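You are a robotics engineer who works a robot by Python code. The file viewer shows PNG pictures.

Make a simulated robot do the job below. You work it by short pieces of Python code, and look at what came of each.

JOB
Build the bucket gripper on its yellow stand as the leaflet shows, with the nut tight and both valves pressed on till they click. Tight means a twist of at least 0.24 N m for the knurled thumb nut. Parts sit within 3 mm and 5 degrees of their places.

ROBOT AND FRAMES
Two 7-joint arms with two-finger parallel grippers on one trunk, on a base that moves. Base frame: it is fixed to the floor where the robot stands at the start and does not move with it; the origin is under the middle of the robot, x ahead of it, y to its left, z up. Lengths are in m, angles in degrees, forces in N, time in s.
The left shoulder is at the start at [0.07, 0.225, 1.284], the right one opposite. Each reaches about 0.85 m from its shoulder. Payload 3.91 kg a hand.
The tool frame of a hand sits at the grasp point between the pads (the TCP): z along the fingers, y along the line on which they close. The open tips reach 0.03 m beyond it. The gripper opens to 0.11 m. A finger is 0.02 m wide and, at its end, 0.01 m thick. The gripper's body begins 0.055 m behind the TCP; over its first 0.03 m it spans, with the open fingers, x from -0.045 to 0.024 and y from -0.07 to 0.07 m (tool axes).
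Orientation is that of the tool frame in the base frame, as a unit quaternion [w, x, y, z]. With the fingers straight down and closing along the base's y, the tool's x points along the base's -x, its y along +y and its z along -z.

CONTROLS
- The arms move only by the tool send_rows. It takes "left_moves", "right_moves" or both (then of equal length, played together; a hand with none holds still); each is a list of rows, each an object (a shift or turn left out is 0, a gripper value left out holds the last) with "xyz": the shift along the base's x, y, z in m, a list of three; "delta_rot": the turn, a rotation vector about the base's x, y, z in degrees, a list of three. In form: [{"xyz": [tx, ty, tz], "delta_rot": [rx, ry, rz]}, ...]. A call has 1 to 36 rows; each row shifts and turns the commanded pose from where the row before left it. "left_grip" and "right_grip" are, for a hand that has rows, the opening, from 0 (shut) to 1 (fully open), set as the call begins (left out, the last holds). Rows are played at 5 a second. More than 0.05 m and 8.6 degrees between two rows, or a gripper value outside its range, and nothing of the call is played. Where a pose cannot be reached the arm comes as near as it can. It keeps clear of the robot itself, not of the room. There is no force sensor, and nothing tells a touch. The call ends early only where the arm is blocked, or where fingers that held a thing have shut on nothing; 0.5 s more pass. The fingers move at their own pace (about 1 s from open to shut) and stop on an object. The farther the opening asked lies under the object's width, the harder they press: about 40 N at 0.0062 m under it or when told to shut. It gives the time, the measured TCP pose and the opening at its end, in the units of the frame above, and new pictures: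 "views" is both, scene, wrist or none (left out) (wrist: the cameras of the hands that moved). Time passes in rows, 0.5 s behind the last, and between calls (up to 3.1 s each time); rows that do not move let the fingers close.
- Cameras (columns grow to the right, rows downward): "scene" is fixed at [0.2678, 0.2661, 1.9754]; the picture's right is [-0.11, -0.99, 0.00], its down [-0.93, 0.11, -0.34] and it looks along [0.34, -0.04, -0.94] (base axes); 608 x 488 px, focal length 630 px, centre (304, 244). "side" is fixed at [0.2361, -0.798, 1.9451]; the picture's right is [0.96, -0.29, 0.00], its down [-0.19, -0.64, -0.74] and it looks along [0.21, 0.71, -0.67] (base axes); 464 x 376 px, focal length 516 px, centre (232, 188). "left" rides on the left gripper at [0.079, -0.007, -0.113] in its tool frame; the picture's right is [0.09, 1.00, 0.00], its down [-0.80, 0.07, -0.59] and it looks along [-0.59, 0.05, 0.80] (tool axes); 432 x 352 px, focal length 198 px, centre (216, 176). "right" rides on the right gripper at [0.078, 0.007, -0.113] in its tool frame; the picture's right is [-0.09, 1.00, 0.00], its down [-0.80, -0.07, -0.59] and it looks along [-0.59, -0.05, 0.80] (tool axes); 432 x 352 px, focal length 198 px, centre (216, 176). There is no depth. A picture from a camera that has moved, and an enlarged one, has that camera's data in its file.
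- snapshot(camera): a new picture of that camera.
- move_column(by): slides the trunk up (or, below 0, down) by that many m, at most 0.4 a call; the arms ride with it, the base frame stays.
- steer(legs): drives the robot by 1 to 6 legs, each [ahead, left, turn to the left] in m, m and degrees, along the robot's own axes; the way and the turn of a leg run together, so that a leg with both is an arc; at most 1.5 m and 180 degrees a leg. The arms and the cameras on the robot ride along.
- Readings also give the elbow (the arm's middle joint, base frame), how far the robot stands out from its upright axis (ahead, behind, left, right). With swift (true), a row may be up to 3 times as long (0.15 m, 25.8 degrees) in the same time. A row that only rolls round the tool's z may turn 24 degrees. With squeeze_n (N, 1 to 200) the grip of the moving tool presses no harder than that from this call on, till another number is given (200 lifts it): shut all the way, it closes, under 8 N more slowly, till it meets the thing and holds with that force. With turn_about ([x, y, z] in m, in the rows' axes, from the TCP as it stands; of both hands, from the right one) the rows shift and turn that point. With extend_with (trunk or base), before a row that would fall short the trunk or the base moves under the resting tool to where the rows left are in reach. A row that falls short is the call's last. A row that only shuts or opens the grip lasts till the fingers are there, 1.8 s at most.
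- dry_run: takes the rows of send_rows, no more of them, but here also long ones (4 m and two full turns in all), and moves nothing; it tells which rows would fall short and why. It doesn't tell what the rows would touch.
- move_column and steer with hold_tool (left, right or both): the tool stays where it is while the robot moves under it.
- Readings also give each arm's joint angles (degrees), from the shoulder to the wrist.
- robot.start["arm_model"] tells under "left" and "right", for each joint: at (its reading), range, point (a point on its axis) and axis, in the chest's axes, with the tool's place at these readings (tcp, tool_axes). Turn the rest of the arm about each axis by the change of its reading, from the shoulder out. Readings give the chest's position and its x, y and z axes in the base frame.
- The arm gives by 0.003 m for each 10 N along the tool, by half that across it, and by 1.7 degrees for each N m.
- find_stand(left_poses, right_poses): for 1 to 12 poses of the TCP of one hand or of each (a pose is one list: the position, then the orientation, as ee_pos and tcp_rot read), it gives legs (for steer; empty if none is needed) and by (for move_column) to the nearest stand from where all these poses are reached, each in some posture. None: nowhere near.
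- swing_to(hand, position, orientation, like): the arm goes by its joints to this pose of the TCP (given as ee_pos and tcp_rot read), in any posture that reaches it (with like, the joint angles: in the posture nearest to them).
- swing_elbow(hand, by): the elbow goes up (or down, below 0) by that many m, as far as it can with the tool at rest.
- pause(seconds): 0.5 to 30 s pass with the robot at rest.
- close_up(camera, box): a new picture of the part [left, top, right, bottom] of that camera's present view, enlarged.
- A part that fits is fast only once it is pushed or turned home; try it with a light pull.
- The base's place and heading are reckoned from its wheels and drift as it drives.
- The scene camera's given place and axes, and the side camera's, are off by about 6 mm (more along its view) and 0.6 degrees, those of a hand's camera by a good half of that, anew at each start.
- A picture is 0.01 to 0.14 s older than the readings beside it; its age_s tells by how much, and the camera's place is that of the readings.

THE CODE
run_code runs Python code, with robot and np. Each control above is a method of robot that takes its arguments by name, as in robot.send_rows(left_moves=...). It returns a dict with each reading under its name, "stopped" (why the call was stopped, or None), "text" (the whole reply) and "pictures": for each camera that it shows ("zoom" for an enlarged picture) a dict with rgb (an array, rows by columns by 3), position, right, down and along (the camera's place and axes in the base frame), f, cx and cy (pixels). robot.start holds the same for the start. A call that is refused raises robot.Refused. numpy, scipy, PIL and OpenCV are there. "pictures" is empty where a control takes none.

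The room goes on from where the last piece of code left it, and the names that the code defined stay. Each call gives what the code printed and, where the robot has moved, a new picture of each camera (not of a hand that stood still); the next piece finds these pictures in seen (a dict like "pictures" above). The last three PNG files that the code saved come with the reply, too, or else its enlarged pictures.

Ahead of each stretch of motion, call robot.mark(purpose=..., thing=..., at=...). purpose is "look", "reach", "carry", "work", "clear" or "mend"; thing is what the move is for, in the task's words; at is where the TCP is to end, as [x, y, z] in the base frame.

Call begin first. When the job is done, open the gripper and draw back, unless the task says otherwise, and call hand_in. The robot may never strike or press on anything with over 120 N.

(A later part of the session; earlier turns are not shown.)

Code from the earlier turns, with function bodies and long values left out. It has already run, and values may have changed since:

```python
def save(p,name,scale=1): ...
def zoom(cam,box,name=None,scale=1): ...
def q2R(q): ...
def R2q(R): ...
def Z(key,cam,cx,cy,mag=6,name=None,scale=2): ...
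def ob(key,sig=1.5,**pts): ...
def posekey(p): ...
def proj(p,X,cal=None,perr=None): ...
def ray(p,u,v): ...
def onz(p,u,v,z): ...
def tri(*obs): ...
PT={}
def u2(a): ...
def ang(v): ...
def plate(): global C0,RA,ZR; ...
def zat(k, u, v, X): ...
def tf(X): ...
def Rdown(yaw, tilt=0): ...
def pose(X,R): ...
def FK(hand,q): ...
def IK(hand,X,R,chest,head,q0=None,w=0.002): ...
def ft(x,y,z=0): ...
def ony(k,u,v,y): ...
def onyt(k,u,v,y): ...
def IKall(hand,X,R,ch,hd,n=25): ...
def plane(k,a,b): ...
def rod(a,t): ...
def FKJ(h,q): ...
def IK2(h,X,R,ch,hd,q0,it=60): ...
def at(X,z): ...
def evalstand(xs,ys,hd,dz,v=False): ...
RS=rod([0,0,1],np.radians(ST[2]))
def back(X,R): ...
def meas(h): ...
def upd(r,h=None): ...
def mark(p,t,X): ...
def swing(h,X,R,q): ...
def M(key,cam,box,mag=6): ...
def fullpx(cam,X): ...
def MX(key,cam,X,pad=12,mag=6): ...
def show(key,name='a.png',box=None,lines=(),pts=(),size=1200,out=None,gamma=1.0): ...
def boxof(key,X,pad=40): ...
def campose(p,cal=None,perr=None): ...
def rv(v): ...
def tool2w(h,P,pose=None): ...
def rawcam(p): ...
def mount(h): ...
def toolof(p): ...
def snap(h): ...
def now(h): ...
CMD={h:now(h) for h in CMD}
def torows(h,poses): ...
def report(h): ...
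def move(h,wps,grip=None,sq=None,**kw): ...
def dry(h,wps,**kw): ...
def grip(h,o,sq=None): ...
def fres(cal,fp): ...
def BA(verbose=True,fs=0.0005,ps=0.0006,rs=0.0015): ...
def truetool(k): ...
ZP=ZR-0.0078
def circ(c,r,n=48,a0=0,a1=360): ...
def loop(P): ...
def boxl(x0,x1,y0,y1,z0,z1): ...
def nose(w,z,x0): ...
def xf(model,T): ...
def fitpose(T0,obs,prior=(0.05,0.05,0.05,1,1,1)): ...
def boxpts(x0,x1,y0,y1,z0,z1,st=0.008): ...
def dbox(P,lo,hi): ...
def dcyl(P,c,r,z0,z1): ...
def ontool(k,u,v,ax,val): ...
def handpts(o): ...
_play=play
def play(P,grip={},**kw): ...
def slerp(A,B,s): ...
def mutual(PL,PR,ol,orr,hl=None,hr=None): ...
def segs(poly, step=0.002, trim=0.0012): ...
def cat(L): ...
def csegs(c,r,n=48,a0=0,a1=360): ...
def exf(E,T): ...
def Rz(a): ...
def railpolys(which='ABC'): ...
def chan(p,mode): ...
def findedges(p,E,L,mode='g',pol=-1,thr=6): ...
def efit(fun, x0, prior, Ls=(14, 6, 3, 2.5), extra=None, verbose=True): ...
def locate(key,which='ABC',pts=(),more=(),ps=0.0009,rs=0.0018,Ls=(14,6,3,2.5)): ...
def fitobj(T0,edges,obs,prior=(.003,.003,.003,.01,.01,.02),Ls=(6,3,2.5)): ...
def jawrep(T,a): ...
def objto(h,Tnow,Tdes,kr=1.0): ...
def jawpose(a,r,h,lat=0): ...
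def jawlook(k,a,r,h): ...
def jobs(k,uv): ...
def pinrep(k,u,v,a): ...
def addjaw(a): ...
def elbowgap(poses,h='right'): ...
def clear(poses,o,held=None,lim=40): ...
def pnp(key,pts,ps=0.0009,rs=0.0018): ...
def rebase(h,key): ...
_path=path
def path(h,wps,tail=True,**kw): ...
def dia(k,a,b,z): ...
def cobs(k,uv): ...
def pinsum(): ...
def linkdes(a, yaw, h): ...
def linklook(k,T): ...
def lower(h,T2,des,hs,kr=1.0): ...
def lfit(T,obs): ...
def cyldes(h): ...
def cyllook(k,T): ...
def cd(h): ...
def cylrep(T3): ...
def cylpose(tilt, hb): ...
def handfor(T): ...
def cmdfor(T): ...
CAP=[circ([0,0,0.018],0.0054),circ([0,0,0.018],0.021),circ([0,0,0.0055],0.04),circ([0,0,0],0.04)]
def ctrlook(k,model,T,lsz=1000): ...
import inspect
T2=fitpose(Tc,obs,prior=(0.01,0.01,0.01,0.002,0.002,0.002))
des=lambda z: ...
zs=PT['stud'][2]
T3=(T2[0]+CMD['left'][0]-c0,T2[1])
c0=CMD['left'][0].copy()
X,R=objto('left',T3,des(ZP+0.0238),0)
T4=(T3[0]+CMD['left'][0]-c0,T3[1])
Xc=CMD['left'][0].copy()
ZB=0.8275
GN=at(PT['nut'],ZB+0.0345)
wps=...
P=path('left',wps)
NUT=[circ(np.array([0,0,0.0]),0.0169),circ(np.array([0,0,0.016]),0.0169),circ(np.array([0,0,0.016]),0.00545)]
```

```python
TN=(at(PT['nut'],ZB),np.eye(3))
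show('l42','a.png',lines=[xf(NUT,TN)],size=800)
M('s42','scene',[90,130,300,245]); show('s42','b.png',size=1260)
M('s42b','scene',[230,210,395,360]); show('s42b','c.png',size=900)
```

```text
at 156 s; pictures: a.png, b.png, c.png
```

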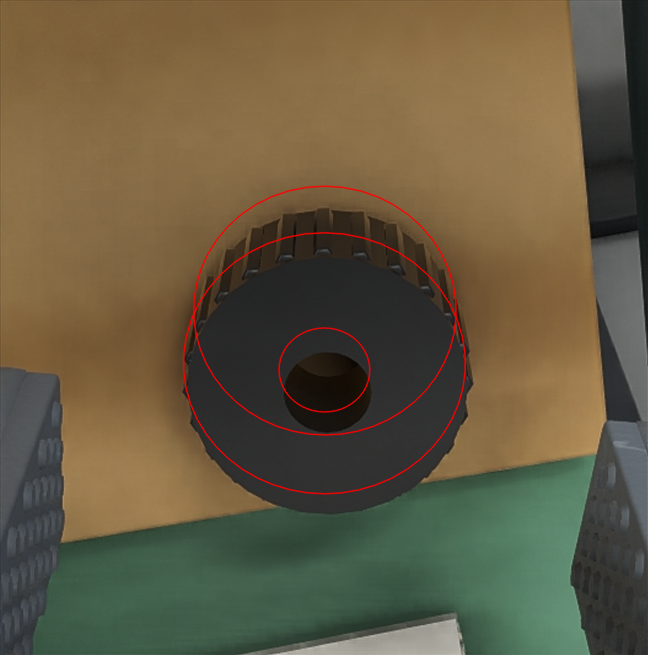

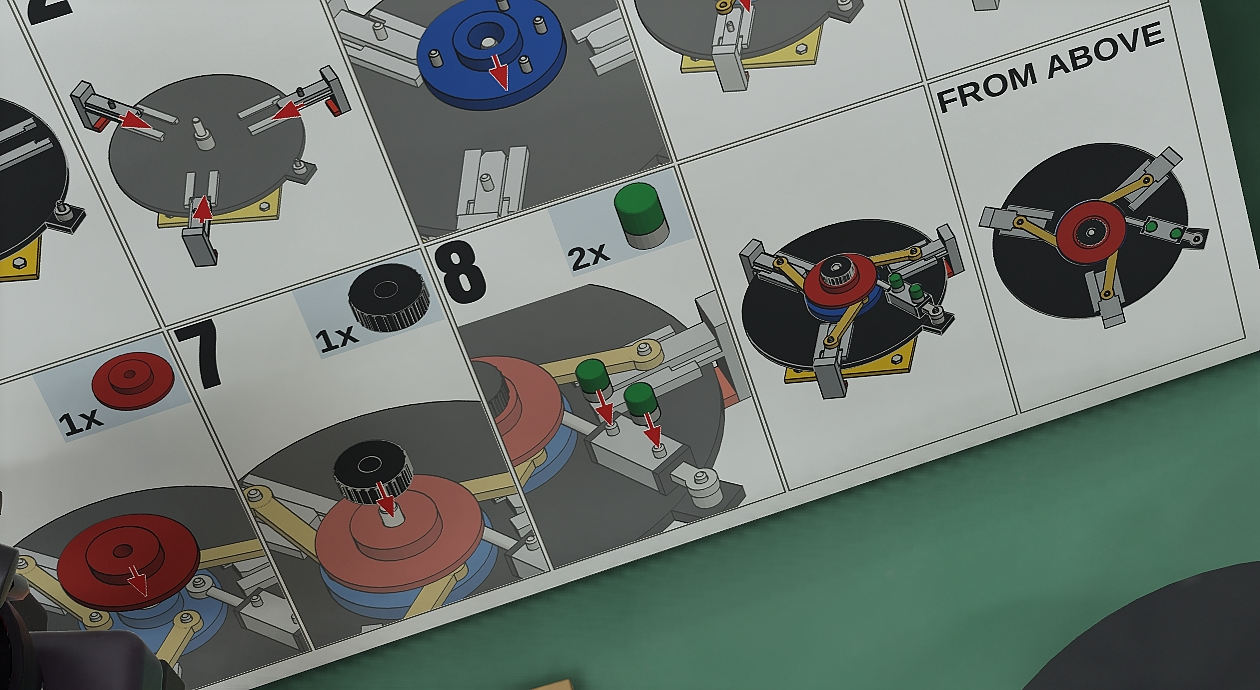

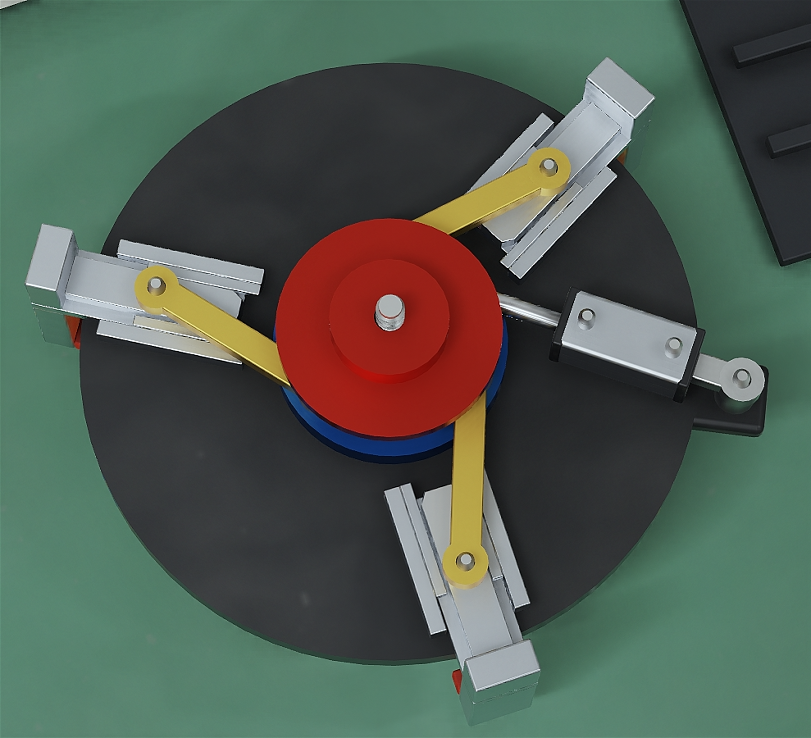

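```python
for z in (0.8415,0.8425,0.8435):
    Xn=onz('l42_',327,392,z); X,R=truetool('l42'); print(z,Xn,(R.T@(Xn-X)*1000).round(2), 'dia',np.linalg.norm(onz('l42_',182,386,z)-onz('l42_',474,384,z)), np.linalg.norm(onz('l42_',283,392,z)-onz('l42_',371,392,z)))
MX('s42c','scene',circ(PT['nut'],0.035),4); show('s42c','b.png',lines=[xf(NUT,TN)],size=600)
# cap centre in tool frame for comparison
X,R=truetool('l39'); print((R.T@(T2[0]-X)*1000).round(2))
```

```text
0.8415 [0.6527 0.6062 0.8415] [-1.4   0.15 54.53] dia 0.035716396541392026 0.010796944838270487
0.8425 [0.6522 0.6062 0.8425] [-0.92  0.11 53.53] dia 0.035498011899151284 0.010730927905877378
0.8435 [0.6517 0.6062 0.8435] [-0.44  0.07 52.53] dia 0.03527962725691031 0.010664910973484267
[ 0.45  0.12 37.07]
at 156 s; pictures: b.png
```

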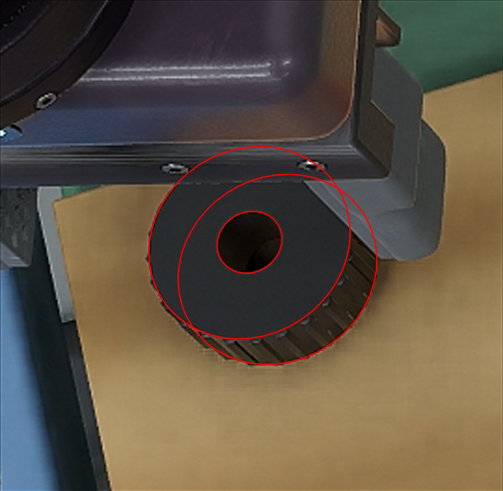

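```python
GN=GN+[0.0005,0,0]
mark('reach','knurled thumb nut',GN)
move('left',[(GN,Rdown(355))],v=0.03)
r=grip('left',0.0)
M('l43','left',[160,100,280,207]); show('l43','a.png',lines=[xf(NUT,TN)],size=900)
```

```text
left t 157.8 [0.6496 0.6053 0.8594] err mm [ 0.2 -0.6 -2.6] deg [ 0.11 -0.12 -0.16] open 0.0561 q [88.0, 27.0, -123.0, 59.0, -59.0, 15.0, 102.0] elbow [0.5  0.52 1.26] chest [0.1831, 0.1637, 1.2834]
   cam-tcp [0.6506 0.6048 0.8608] err mm [ 1.16 -1.16 -1.25] deg [ 0.07 -0.26 -0.2 ]
{"left joints allow a turn about the tool's z of": [290.0, -90.0]}
left t 158.7 [0.6497 0.6051 0.8595] err mm [ 0.3 -0.8 -2.5] deg [0.   0.11 0.19] open 0.0331 q [88.0, 27.0, -122.0, 58.0, -59.0, 15.0, 102.0] elbow [0.5  0.51 1.26] chest [0.1833, 0.1637, 1.2834]
   cam-tcp [0.6501 0.6048 0.8601] err mm [ 0.67 -1.1  -1.86] deg [0.09 0.05 0.17]
{"left joints allow a turn about the tool's z of": [290.0, -90.0]}
at 159 s; pictures: scene, left, side, a.png
```

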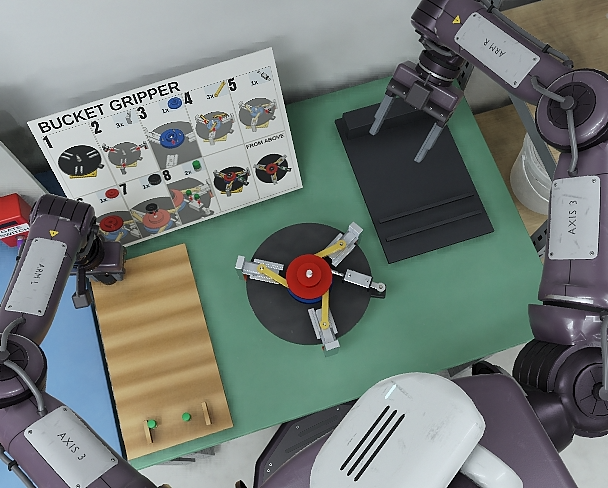

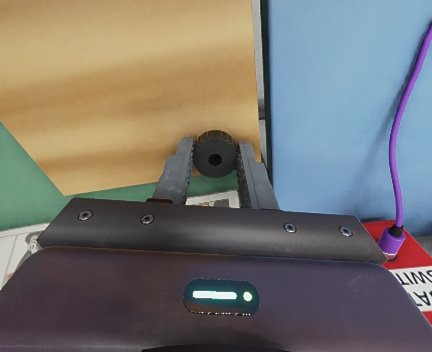

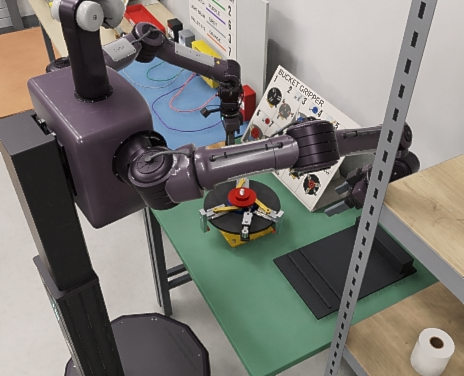

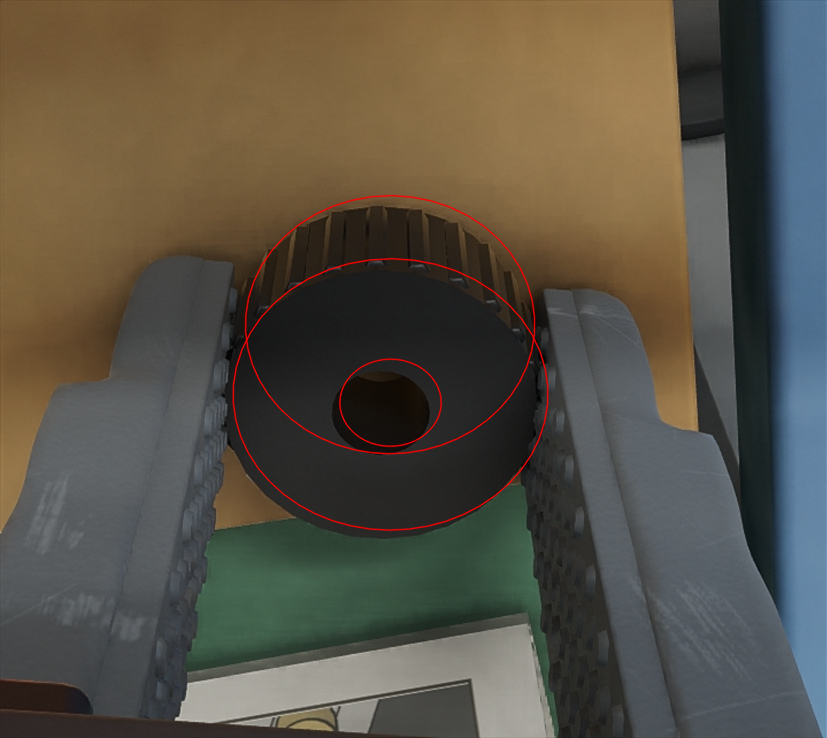

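```python
Xn=onz('l43_',381,411,0.8435); X,R=truetool('l43'); print((R.T@(Xn-X)*1000).round(2))
H=np.array([0.5749,0.2309,0.9612+0.003+0.0345])
Rn=Rdown(355)
wps=[(GN+[0,0,0.04],Rn),(at(GN*0.7+H*0.3,0.99),Rn),(at(GN*0.3+H*0.7,1.025),Rn),(H+[0,0,0.022],Rn),(H,Rn)]
P=path('left',wps); print(len(P)); clear(P,0.034); dry('left',wps)
mark('carry','knurled thumb nut',H)
r=move('left',wps)
TNn=(at(C0,H[2]-0.0345),np.eye(3))
ctrlook('44',NUT,TNn)
```

```text
[ 0.23  0.04 16.64]
16
clear {'fingers-leaflet': 37.9, 'fingers-table': 22.3, 'fingers-stud': 13.3, 'fingers-hub': 39.9, 'fingers-cyl': 39.5}
16 rows: every row is in reach
left t 162.9 [0.5753 0.2297 0.9981] err mm [ 0.4 -1.2 -0.6] deg [0.   0.11 0.19] open 0.0331 q [103.0, 1.0, -106.0, 96.0, -73.0, 11.0, 160.0] elbow [0.53 0.38 1.35] chest [0.1817, 0.1627, 1.2829]
   cam-tcp [0.5762 0.2304 1.0011] err mm [ 1.34 -0.47  2.42] deg [-0.05 -0.01  0.18]
{"left joints allow a turn about the tool's z of": [220.0, -10.0]}
  edges [(34, 58, 0.24, 0.28), (39, 58, 0.16, 0.33), (0, 58, None, None), (51, 58, 0.12, 0.16), (24, 58, 0.24, 0.4), (27, 58, 1.29, 1.29)]
  located l44 [-1.16 -0.32 -1.73] [-0.04  0.12 -0.  ] sd [0.31 0.31 0.23]
  true-cmd mm [-0.05 -0.86  0.54] deg [-0.09  0.1   0.17]
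  edges [(6, 58, 0.75, 0.75), (54, 58, -0.43, 0.43), (41, 58, 0.2, 0.29), (21, 58, -0.0, 0.16), (36, 58, -0.41, 0.41), (11, 58, -0.39, 0.91)]
  located r44 [-0.44 -0.12  0.08] [-0.    0.01  0.03] sd [0.6  0.59 0.57]
  true-cmd mm [ 0.08 -1.14 -1.72] deg [0.22 0.35 0.12]
at 163 s; pictures: scene, left, side, a.png, b.png, c.png
```

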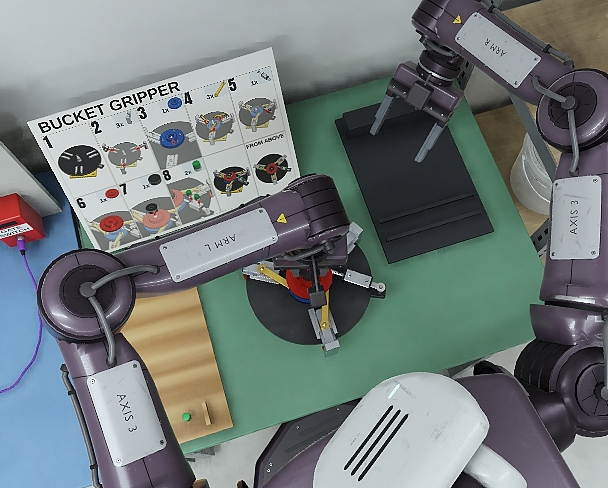

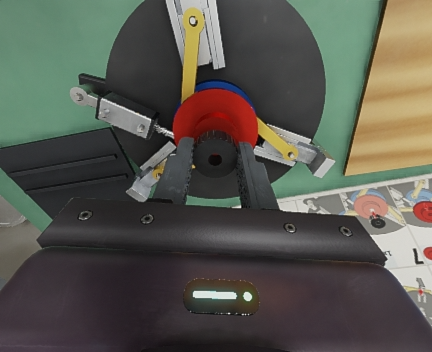

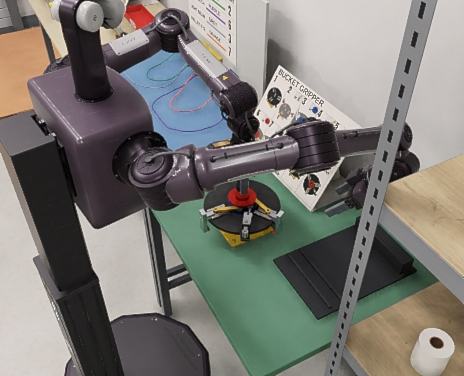

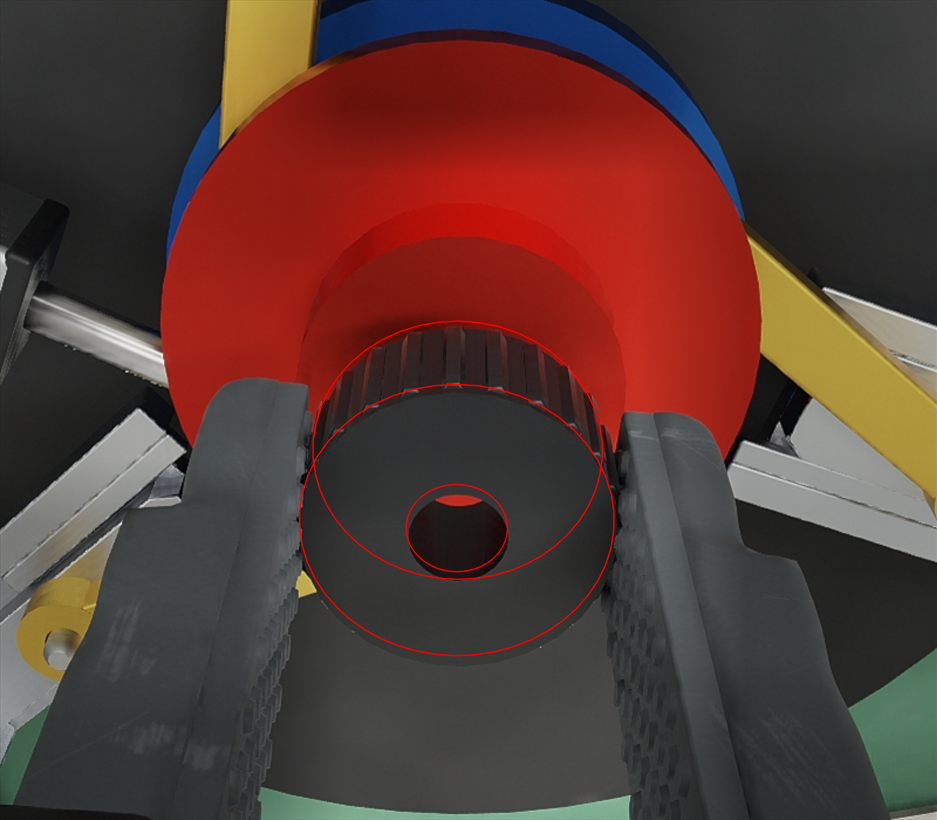

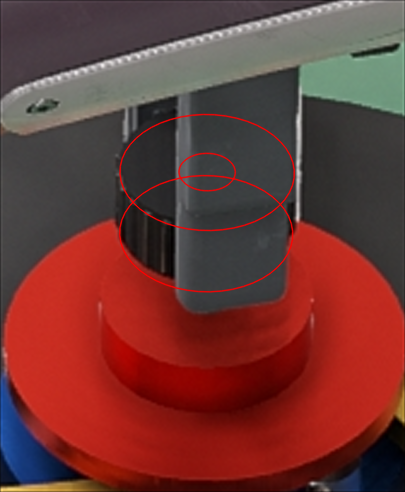

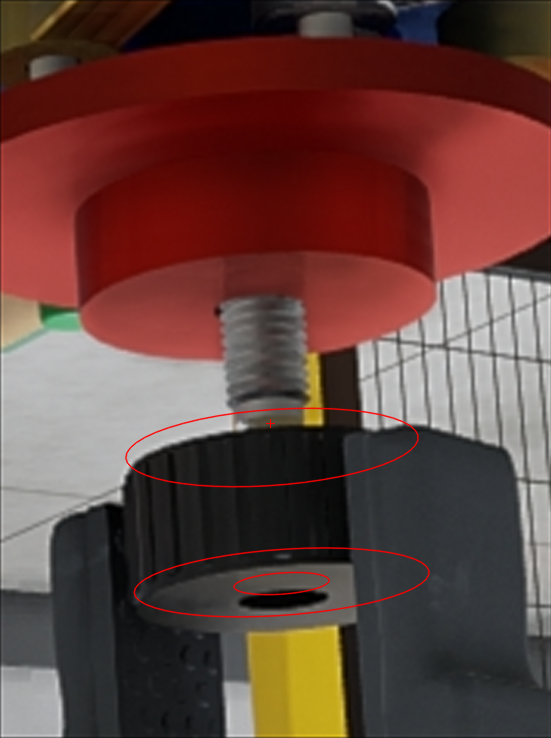

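```python
obs=[('l44_',(0,0,16),(458,535)),('r44_',(0,0,16),(283,600))]
T2=fitpose(TNn,obs,prior=(0.01,0.01,0.01,0.002,0.002,0.002))
print(((T2[0]-at(C0,zs))*1000).round(2))
assert np.linalg.norm((T2[0]-C0)[:2])<0.0015
mark('carry','knurled thumb nut',objto('left',T2,des(zs-0.004),0)[0])
c0=CMD['left'][0].copy()
r=lower('left',T2,des,[zs+0.003,zs+0.001,zs-0.001,zs-0.0028,zs-0.004],kr=0)
T3=(T2[0]+CMD['left'][0]-c0,T2[1])
ctrlook('45',NUT,T3)
```

```text
res [ 0.  0.  0. -0.]
[-0.32  0.18  4.8 ]
left t 164.2 [0.5755 0.2297 0.9886] err mm [ 0.3 -1.  -1.3] deg [0.   0.11 0.19] open 0.0331 q [102.0, 1.0, -107.0, 95.0, -72.0, 10.0, 160.0] elbow [0.54 0.38 1.34] chest [0.1818, 0.1627, 1.2829]
   cam-tcp [0.5764 0.2307 0.9902] err mm [ 1.14 -0.03  0.26] deg [0.06 0.03 0.14]
{"left joints allow a turn about the tool's z of": [210.0, -10.0]}
  edges [(33, 58, 0.29, 0.35), (37, 58, 0.26, 0.34), (0, 58, None, None), (51, 58, 0.12, 0.21), (23, 58, 0.38, 0.39), (14, 58, 1.69, 1.69)]
  located l45 [-0.91 -0.93 -0.9 ] [-0.06  0.08  0.05] sd [0.29 0.27 0.22]
  true-cmd mm [ 0.06 -1.01 -0.75] deg [-0.    0.11  0.19]
  edges [(5, 58, 0.71, 0.71), (54, 58, -0.43, 0.43), (39, 58, 0.11, 0.33), (21, 58, -0.0, 0.27), (41, 58, -0.38, 0.38), (12, 58, -0.44, 0.98)]
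  located r45 [-0.5  -0.01  0.13] [0.   0.   0.04] sd [0.6  0.59 0.57]
  true-cmd mm [ 0.1  -1.04 -1.75] deg [0.22 0.35 0.12]
at 164 s; pictures: scene, left, side, a.png, b.png, c.png
```

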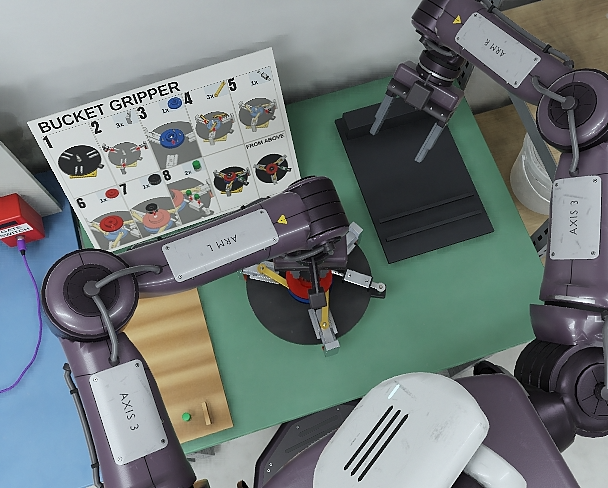

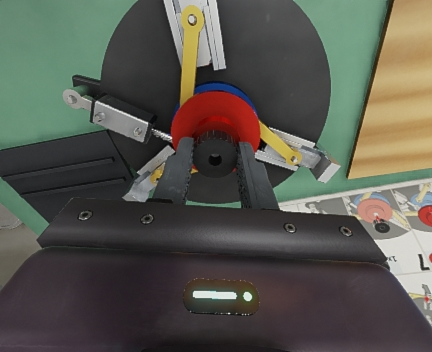

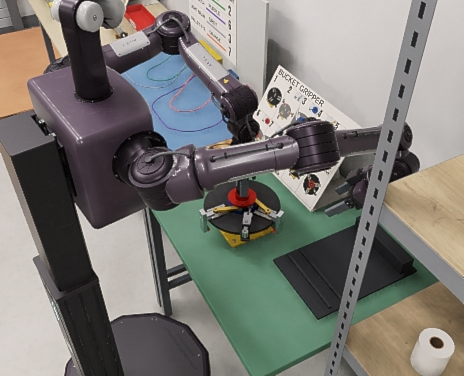

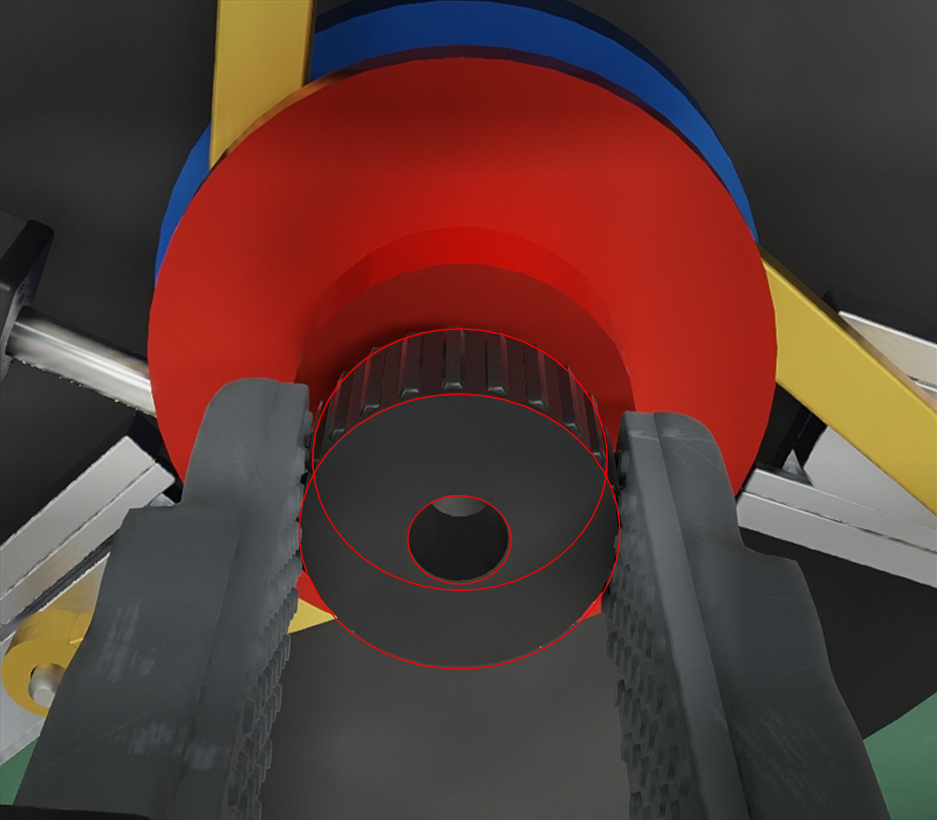

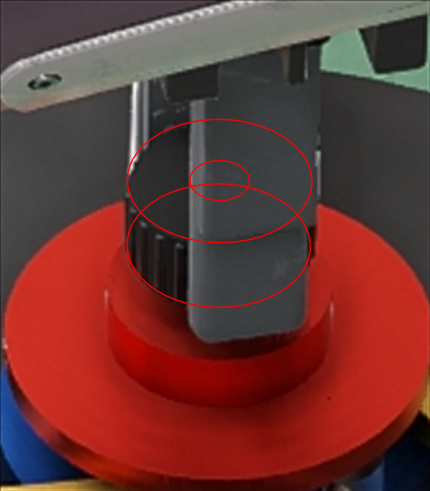

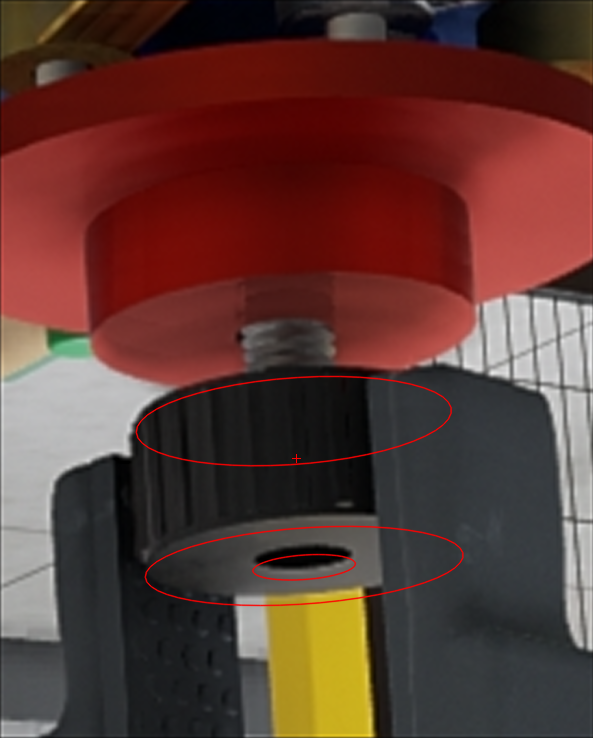

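```python
def rshot(k,box=(196,140,250,184)):
    r=robot.close_up(camera='right',box=list(box)); im=r['pictures']['zoom']['rgb']; RS[k]=(im,r['pictures']['zoom']); return im
RS={}
rshot('45')
c0=CMD['left'][0].copy()
mark('carry','knurled thumb nut',c0-[0,0,0.0035])
r=play({'left':[(c0-[0,0,d],Rn) for d in (0.0012,0.0026,0.0035)]})
T4=(T3[0]+CMD['left'][0]-c0-[0,0,0.0012],T3[1])
rshot('46')
ctrlook('46',NUT,T4)
from PIL import Image
Image.fromarray(np.hstack([RS['45'][0],RS['46'][0]])).resize((1728,704),Image.LANCZOS).save('b.png')
```

```text
left t 165.1 [0.5751 0.2305 0.9837] err mm [-0.1 -0.2 -2.7] deg [0.   0.11 0.19] open 0.033 q [101.0, 1.0, -107.0, 95.0, -72.0, 10.0, 160.0] elbow [0.54 0.38 1.34] chest [0.1817, 0.163, 1.283]
   cam-tcp [0.5758 0.2297 0.9857] err mm [ 0.63 -1.06 -0.7 ] deg [ 0.02 -0.07  0.16]
{"left joints allow a turn about the tool's z of": [210.0, -10.0]}
  edges [(34, 58, 0.26, 0.26), (39, 58, 0.28, 0.34), (0, 58, None, None), (48, 58, 0.08, 0.18), (23, 58, 0.25, 0.41), (21, 58, 1.45, 1.47)]
  located l46 [-0.67  0.02  0.44] [-0.01  0.04  0.06] sd [0.28 0.25 0.24]
  true-cmd mm [-0.12 -0.98 -0.31] deg [ 0.02 -0.03  0.22]
  edges [(5, 58, 0.57, 1.14), (54, 58, -0.42, 0.42), (39, 58, 0.15, 0.43), (21, 58, 0.01, 0.16), (38, 58, -0.41, 0.42), (12, 58, -0.42, 1.09)]
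  located r46 [-0.5  -0.04  0.13] [-0.01  0.    0.03] sd [0.6  0.59 0.57]
  true-cmd mm [ 0.11 -0.77 -1.6 ] deg [0.2  0.34 0.12]
at 165 s; pictures: scene, side, a.png, c.png, b.png
```

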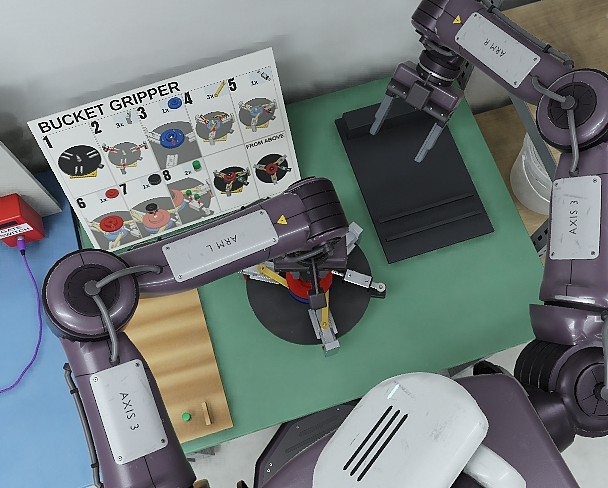

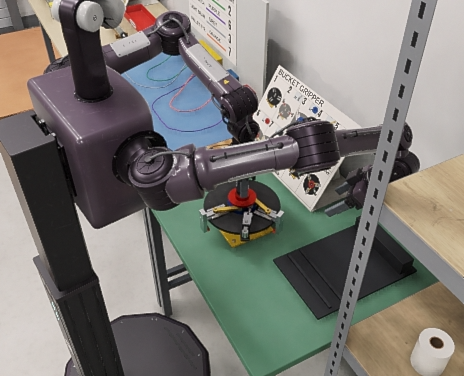

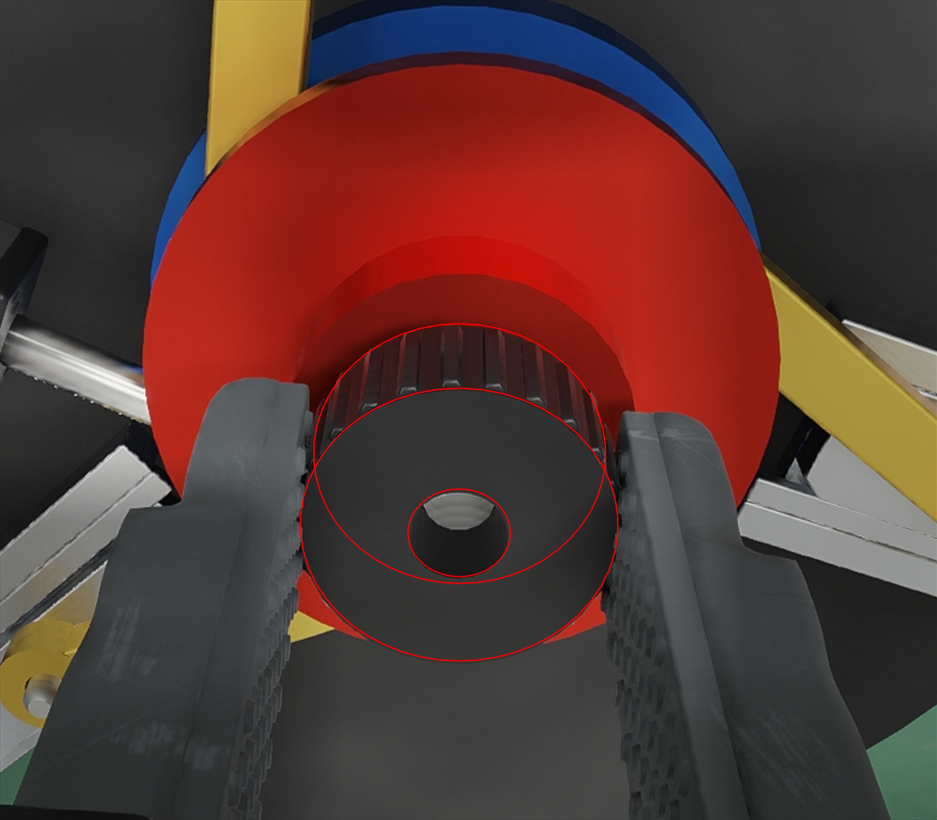

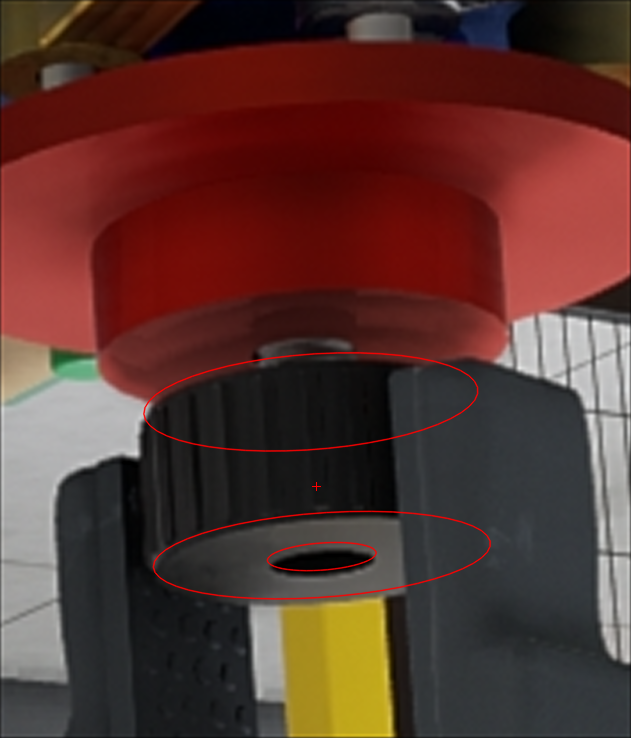

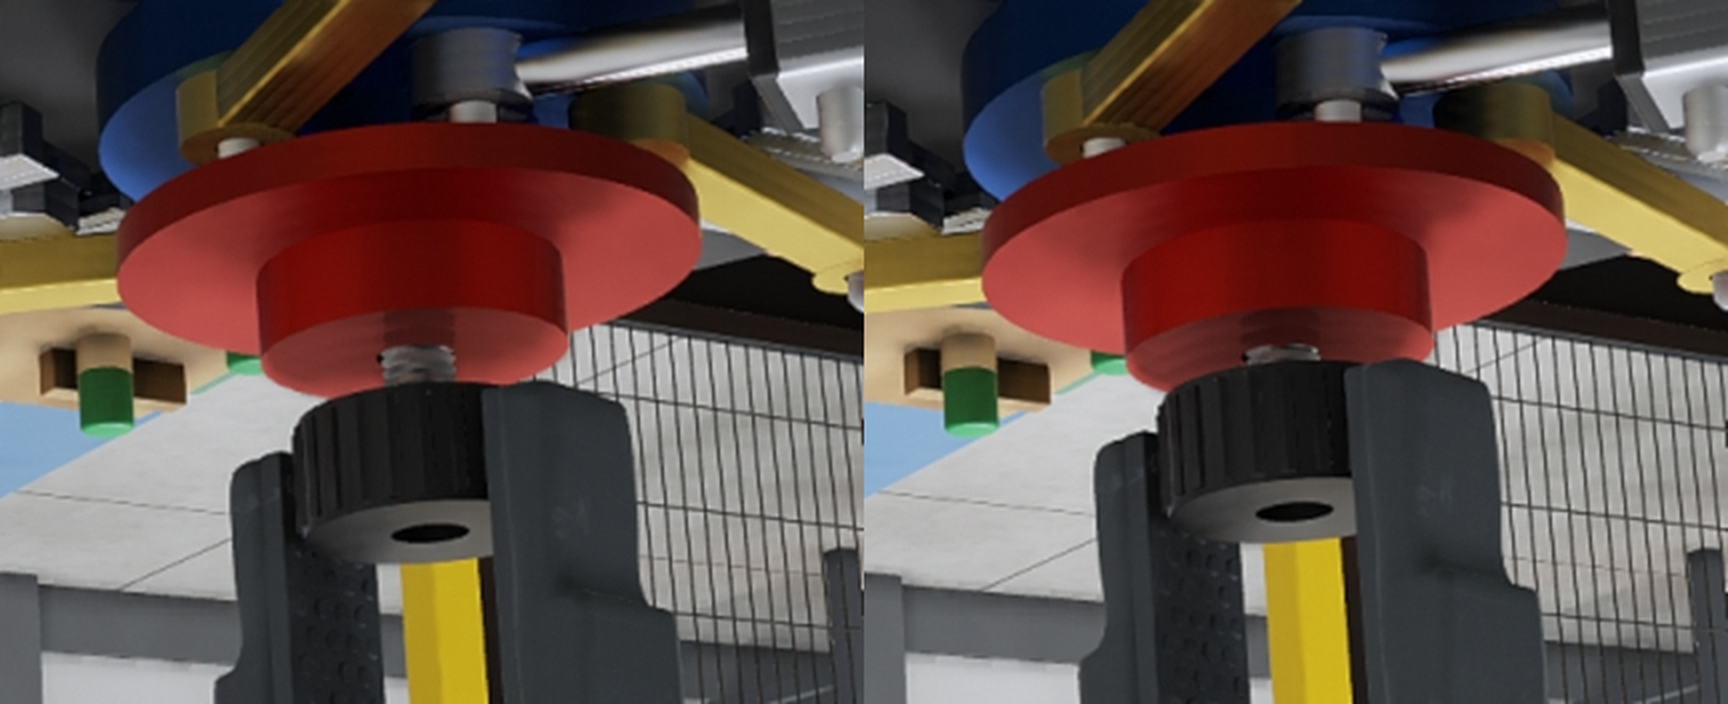

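```python
def yawof(R): return np.degrees(np.arctan2(-R[0,1],R[1,1]))%360
def rollposes(y0,y1,dz,w=22,X0=None):
    X0=CMD['left'][0].copy() if X0 is None else X0
    tot=abs(y1-y0)
    for n in range(1,37):
        s=np.array([min(1,(i+1)/3,(n-i)/3) for i in range(n)])
        if s.sum()*w>=tot: break
    f=np.cumsum(s)/s.sum()
    return [(X0+[0,0,dz*t],Rdown(y0+(y1-y0)*t)) for t in f]
print(yawof(CMD['left'][1]))
P=rollposes(355,35,-0.002)
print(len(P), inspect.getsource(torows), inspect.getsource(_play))
```

```text
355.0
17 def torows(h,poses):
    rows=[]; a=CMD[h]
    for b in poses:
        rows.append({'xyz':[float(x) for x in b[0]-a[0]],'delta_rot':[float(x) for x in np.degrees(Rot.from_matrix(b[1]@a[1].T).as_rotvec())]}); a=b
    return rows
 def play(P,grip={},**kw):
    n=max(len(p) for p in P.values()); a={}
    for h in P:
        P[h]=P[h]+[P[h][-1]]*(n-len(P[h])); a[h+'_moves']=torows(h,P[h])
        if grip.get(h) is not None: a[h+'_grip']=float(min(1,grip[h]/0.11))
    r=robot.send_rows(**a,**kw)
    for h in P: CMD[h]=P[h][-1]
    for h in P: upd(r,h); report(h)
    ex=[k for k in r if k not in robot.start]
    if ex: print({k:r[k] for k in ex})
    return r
at 165 s; pictures: none, as the robot has not moved
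```

```python
d=robot.dry_run(left_moves=torows('left',P)); print(d['text'][:400])
assert 'every row is in reach' in d['text']
mark('work','knurled thumb nut',P[-1][0])
try:
    r=play({'left':P},{'left':0.0},squeeze_n=22)
    rshot('47')
    T5=(T4[0]-[0,0,0.0008],T4[1])
    ctrlook('47',NUT,T5)
    Image.fromarray(np.hstack([RS['46'][0],RS['47'][0]])).resize((1728,704),Image.LANCZOS).save('b.png')
except robot.Refused as e: print('refused',e)
```

```text
every row is in reach
left t 168.8 [0.576  0.2299 0.9849] err mm [ 0.8 -0.8  0.5] deg [0.   0.   0.17] open 0.0333 q [123.0, -10.0, -130.0, 100.0, -41.0, 25.0, -145.0] elbow [0.5  0.32 1.43] chest [0.1814, 0.1611, 1.2843]
   cam-tcp [0.5749 0.2311 0.9853] err mm [-0.3   0.36  0.9 ] deg [0.25 0.03 0.03]
{"left joints allow a turn about the tool's z of": [30.0, -330.0]}
  edges [(0, 58, None, None), (20, 58, 0.02, 0.07), (25, 58, -0.12, 0.29), (53, 58, 0.41, 0.46), (30, 58, 0.91, 0.98), (31, 58, 0.13, 0.18)]
  located l47 [ 0.34 -1.35 -0.33] [-0.06  0.04  0.09] sd [0.29 0.27 0.15]
  true-cmd mm [-0.13 -1.02  0.47] deg [0.19 0.07 0.12]
  edges [(6, 58, 0.55, 0.57), (58, 58, -0.39, 0.39), (40, 58, 0.24, 0.35), (21, 58, 0.09, 0.23), (43, 58, -0.42, 0.42), (11, 58, -0.41, 0.84)]
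  located r47 [-0.33 -0.17  0.2 ] [-0.02  0.02  0.04] sd [0.6  0.58 0.56]
  true-cmd mm [ 0.25 -1.42 -1.77] deg [0.21 0.37 0.13]
at 169 s; pictures: scene, left, side, a.png, c.png, b.png
```

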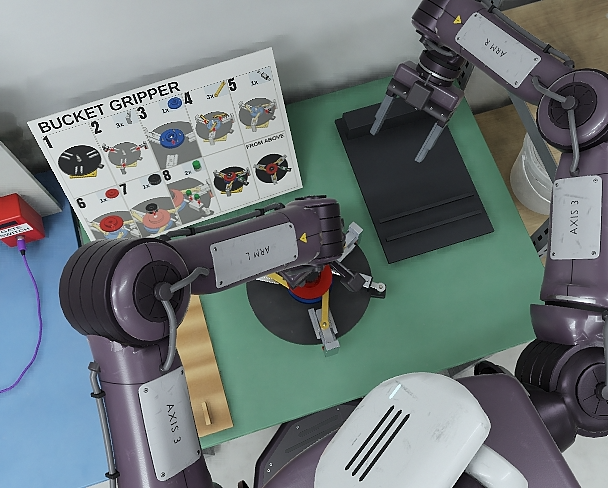

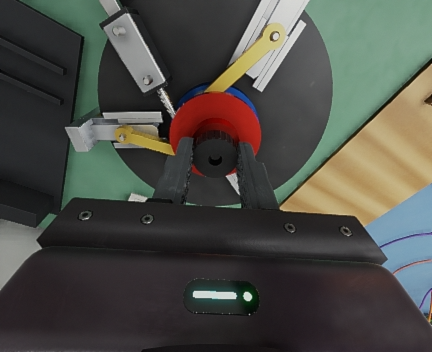

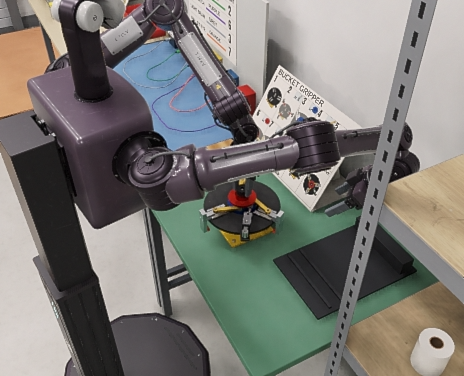

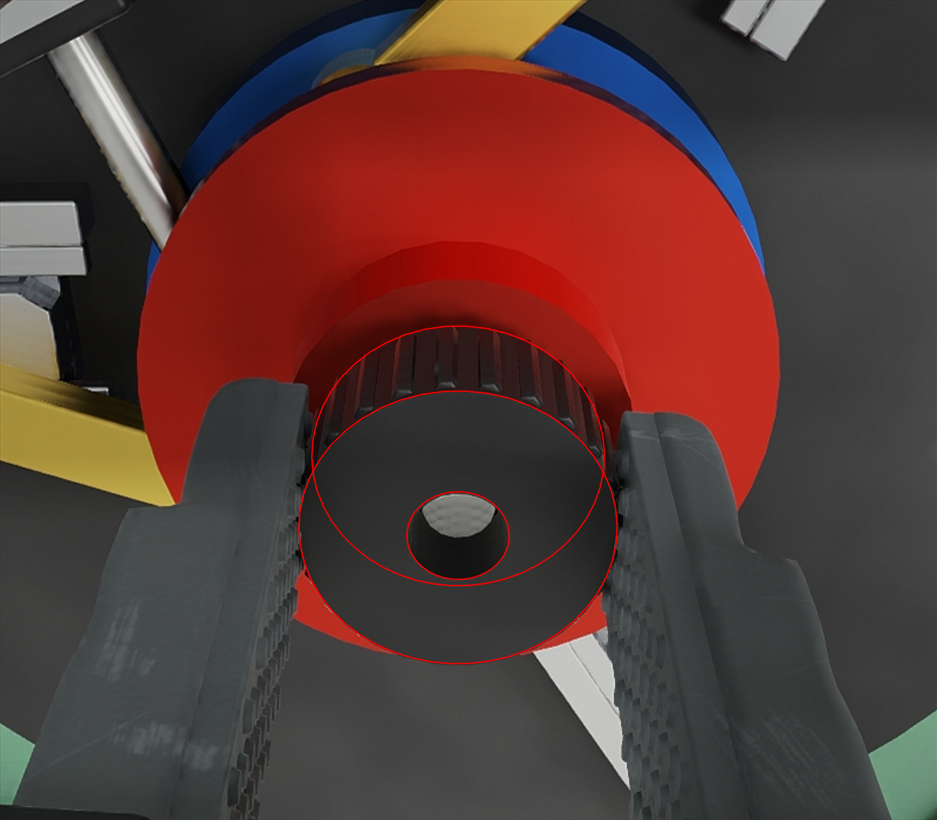

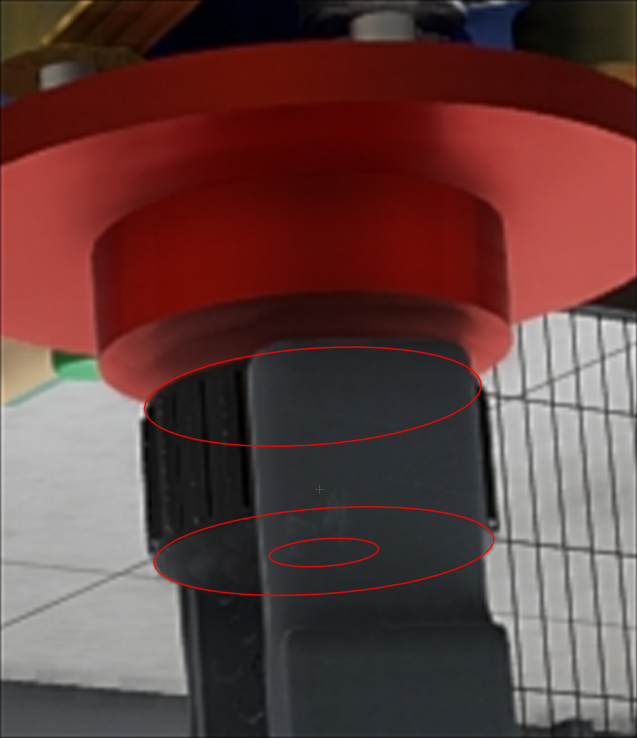

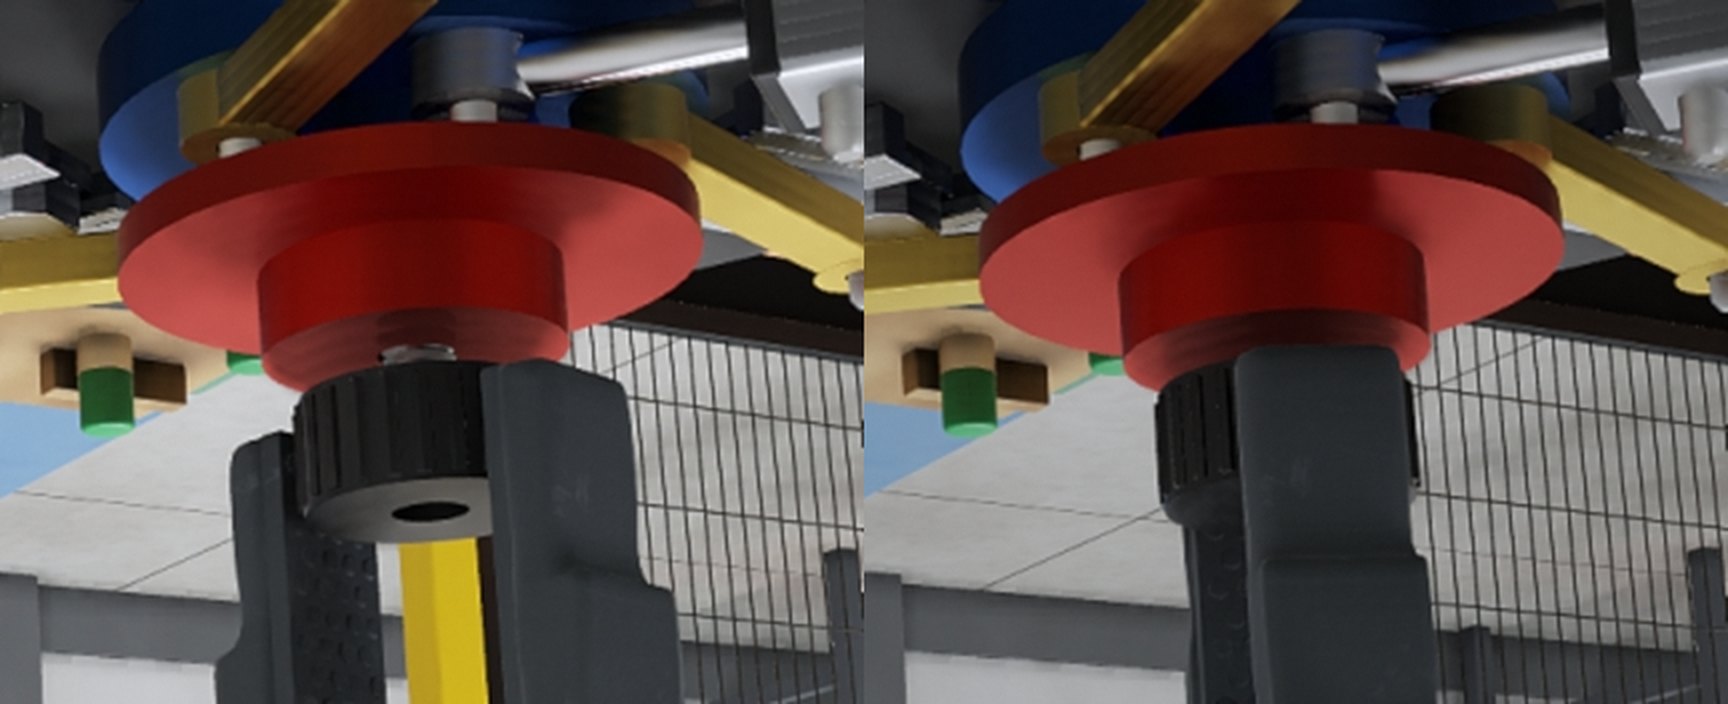

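```python
P=rollposes(35,350,0.0015,w=23.5)
mark('work','knurled thumb nut',P[-1][0])
grip('left',0.046)
r=play({'left':P})
rshot('48')
ctrlook('48',NUT,T5)
Image.fromarray(np.hstack([RS['46'][0],RS['48'][0]])).resize((1728,704),Image.LANCZOS).save('b.png')
```

```text
left t 169.8 [0.5739 0.2298 0.983 ] err mm [-1.3 -0.9 -1.4] deg [0.07 0.14 0.17] open 0.0466 q [123.0, -10.0, -130.0, 100.0, -41.0, 25.0, -145.0] elbow [0.5  0.33 1.43] chest [0.1815, 0.1615, 1.2843]
   cam-tcp [0.5769 0.2311 0.9852] err mm [1.65 0.35 0.83] deg [ 0.13  0.18 -0.04]
{"left joints allow a turn about the tool's z of": [30.0, -330.0]}
left t 173.4 [0.5757 0.2288 0.9841] err mm [ 0.5 -1.9 -1.8] deg [0.25 0.21 0.48] open 0.0466 q [101.0, 1.0, -107.0, 94.0, -72.0, 9.0, 155.0] elbow [0.54 0.38 1.34] chest [0.1816, 0.1629, 1.284]
   cam-tcp [0.5761 0.2293 0.9859] err mm [ 0.88 -1.44  0.03] deg [0.16 0.03 0.5 ]
{"left joints allow a turn about the tool's z of": [210.0, -20.0]}
  edges [(35, 58, 0.39, 0.39), (33, 58, 0.31, 0.32), (5, 58, -0.03, 0.36), (14, 58, -0.16, 0.21), (25, 58, 0.03, 0.48), (22, 58, 1.49, 1.5)]
  located l48 [-0.76  0.44 -0.56] [ 0.02  0.04 -0.01] sd [0.28 0.26 0.21]
  true-cmd mm [ 0.04 -0.98 -0.59] deg [0.18 0.08 0.49]
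  edges [(6, 58, 0.72, 1.1), (54, 58, -0.46, 0.47), (43, 58, -0.06, 0.36), (21, 58, 0.01, 0.25), (39, 58, -0.42, 0.43), (11, 58, -0.43, 1.12)]
  located r48 [-0.42  0.02  0.13] [-0.    0.    0.03] sd [0.6  0.58 0.57]
  true-cmd mm [-0.04 -0.65 -1.62] deg [0.2  0.34 0.14]
at 173 s; pictures: scene, left, side, a.png, c.png, b.png
```

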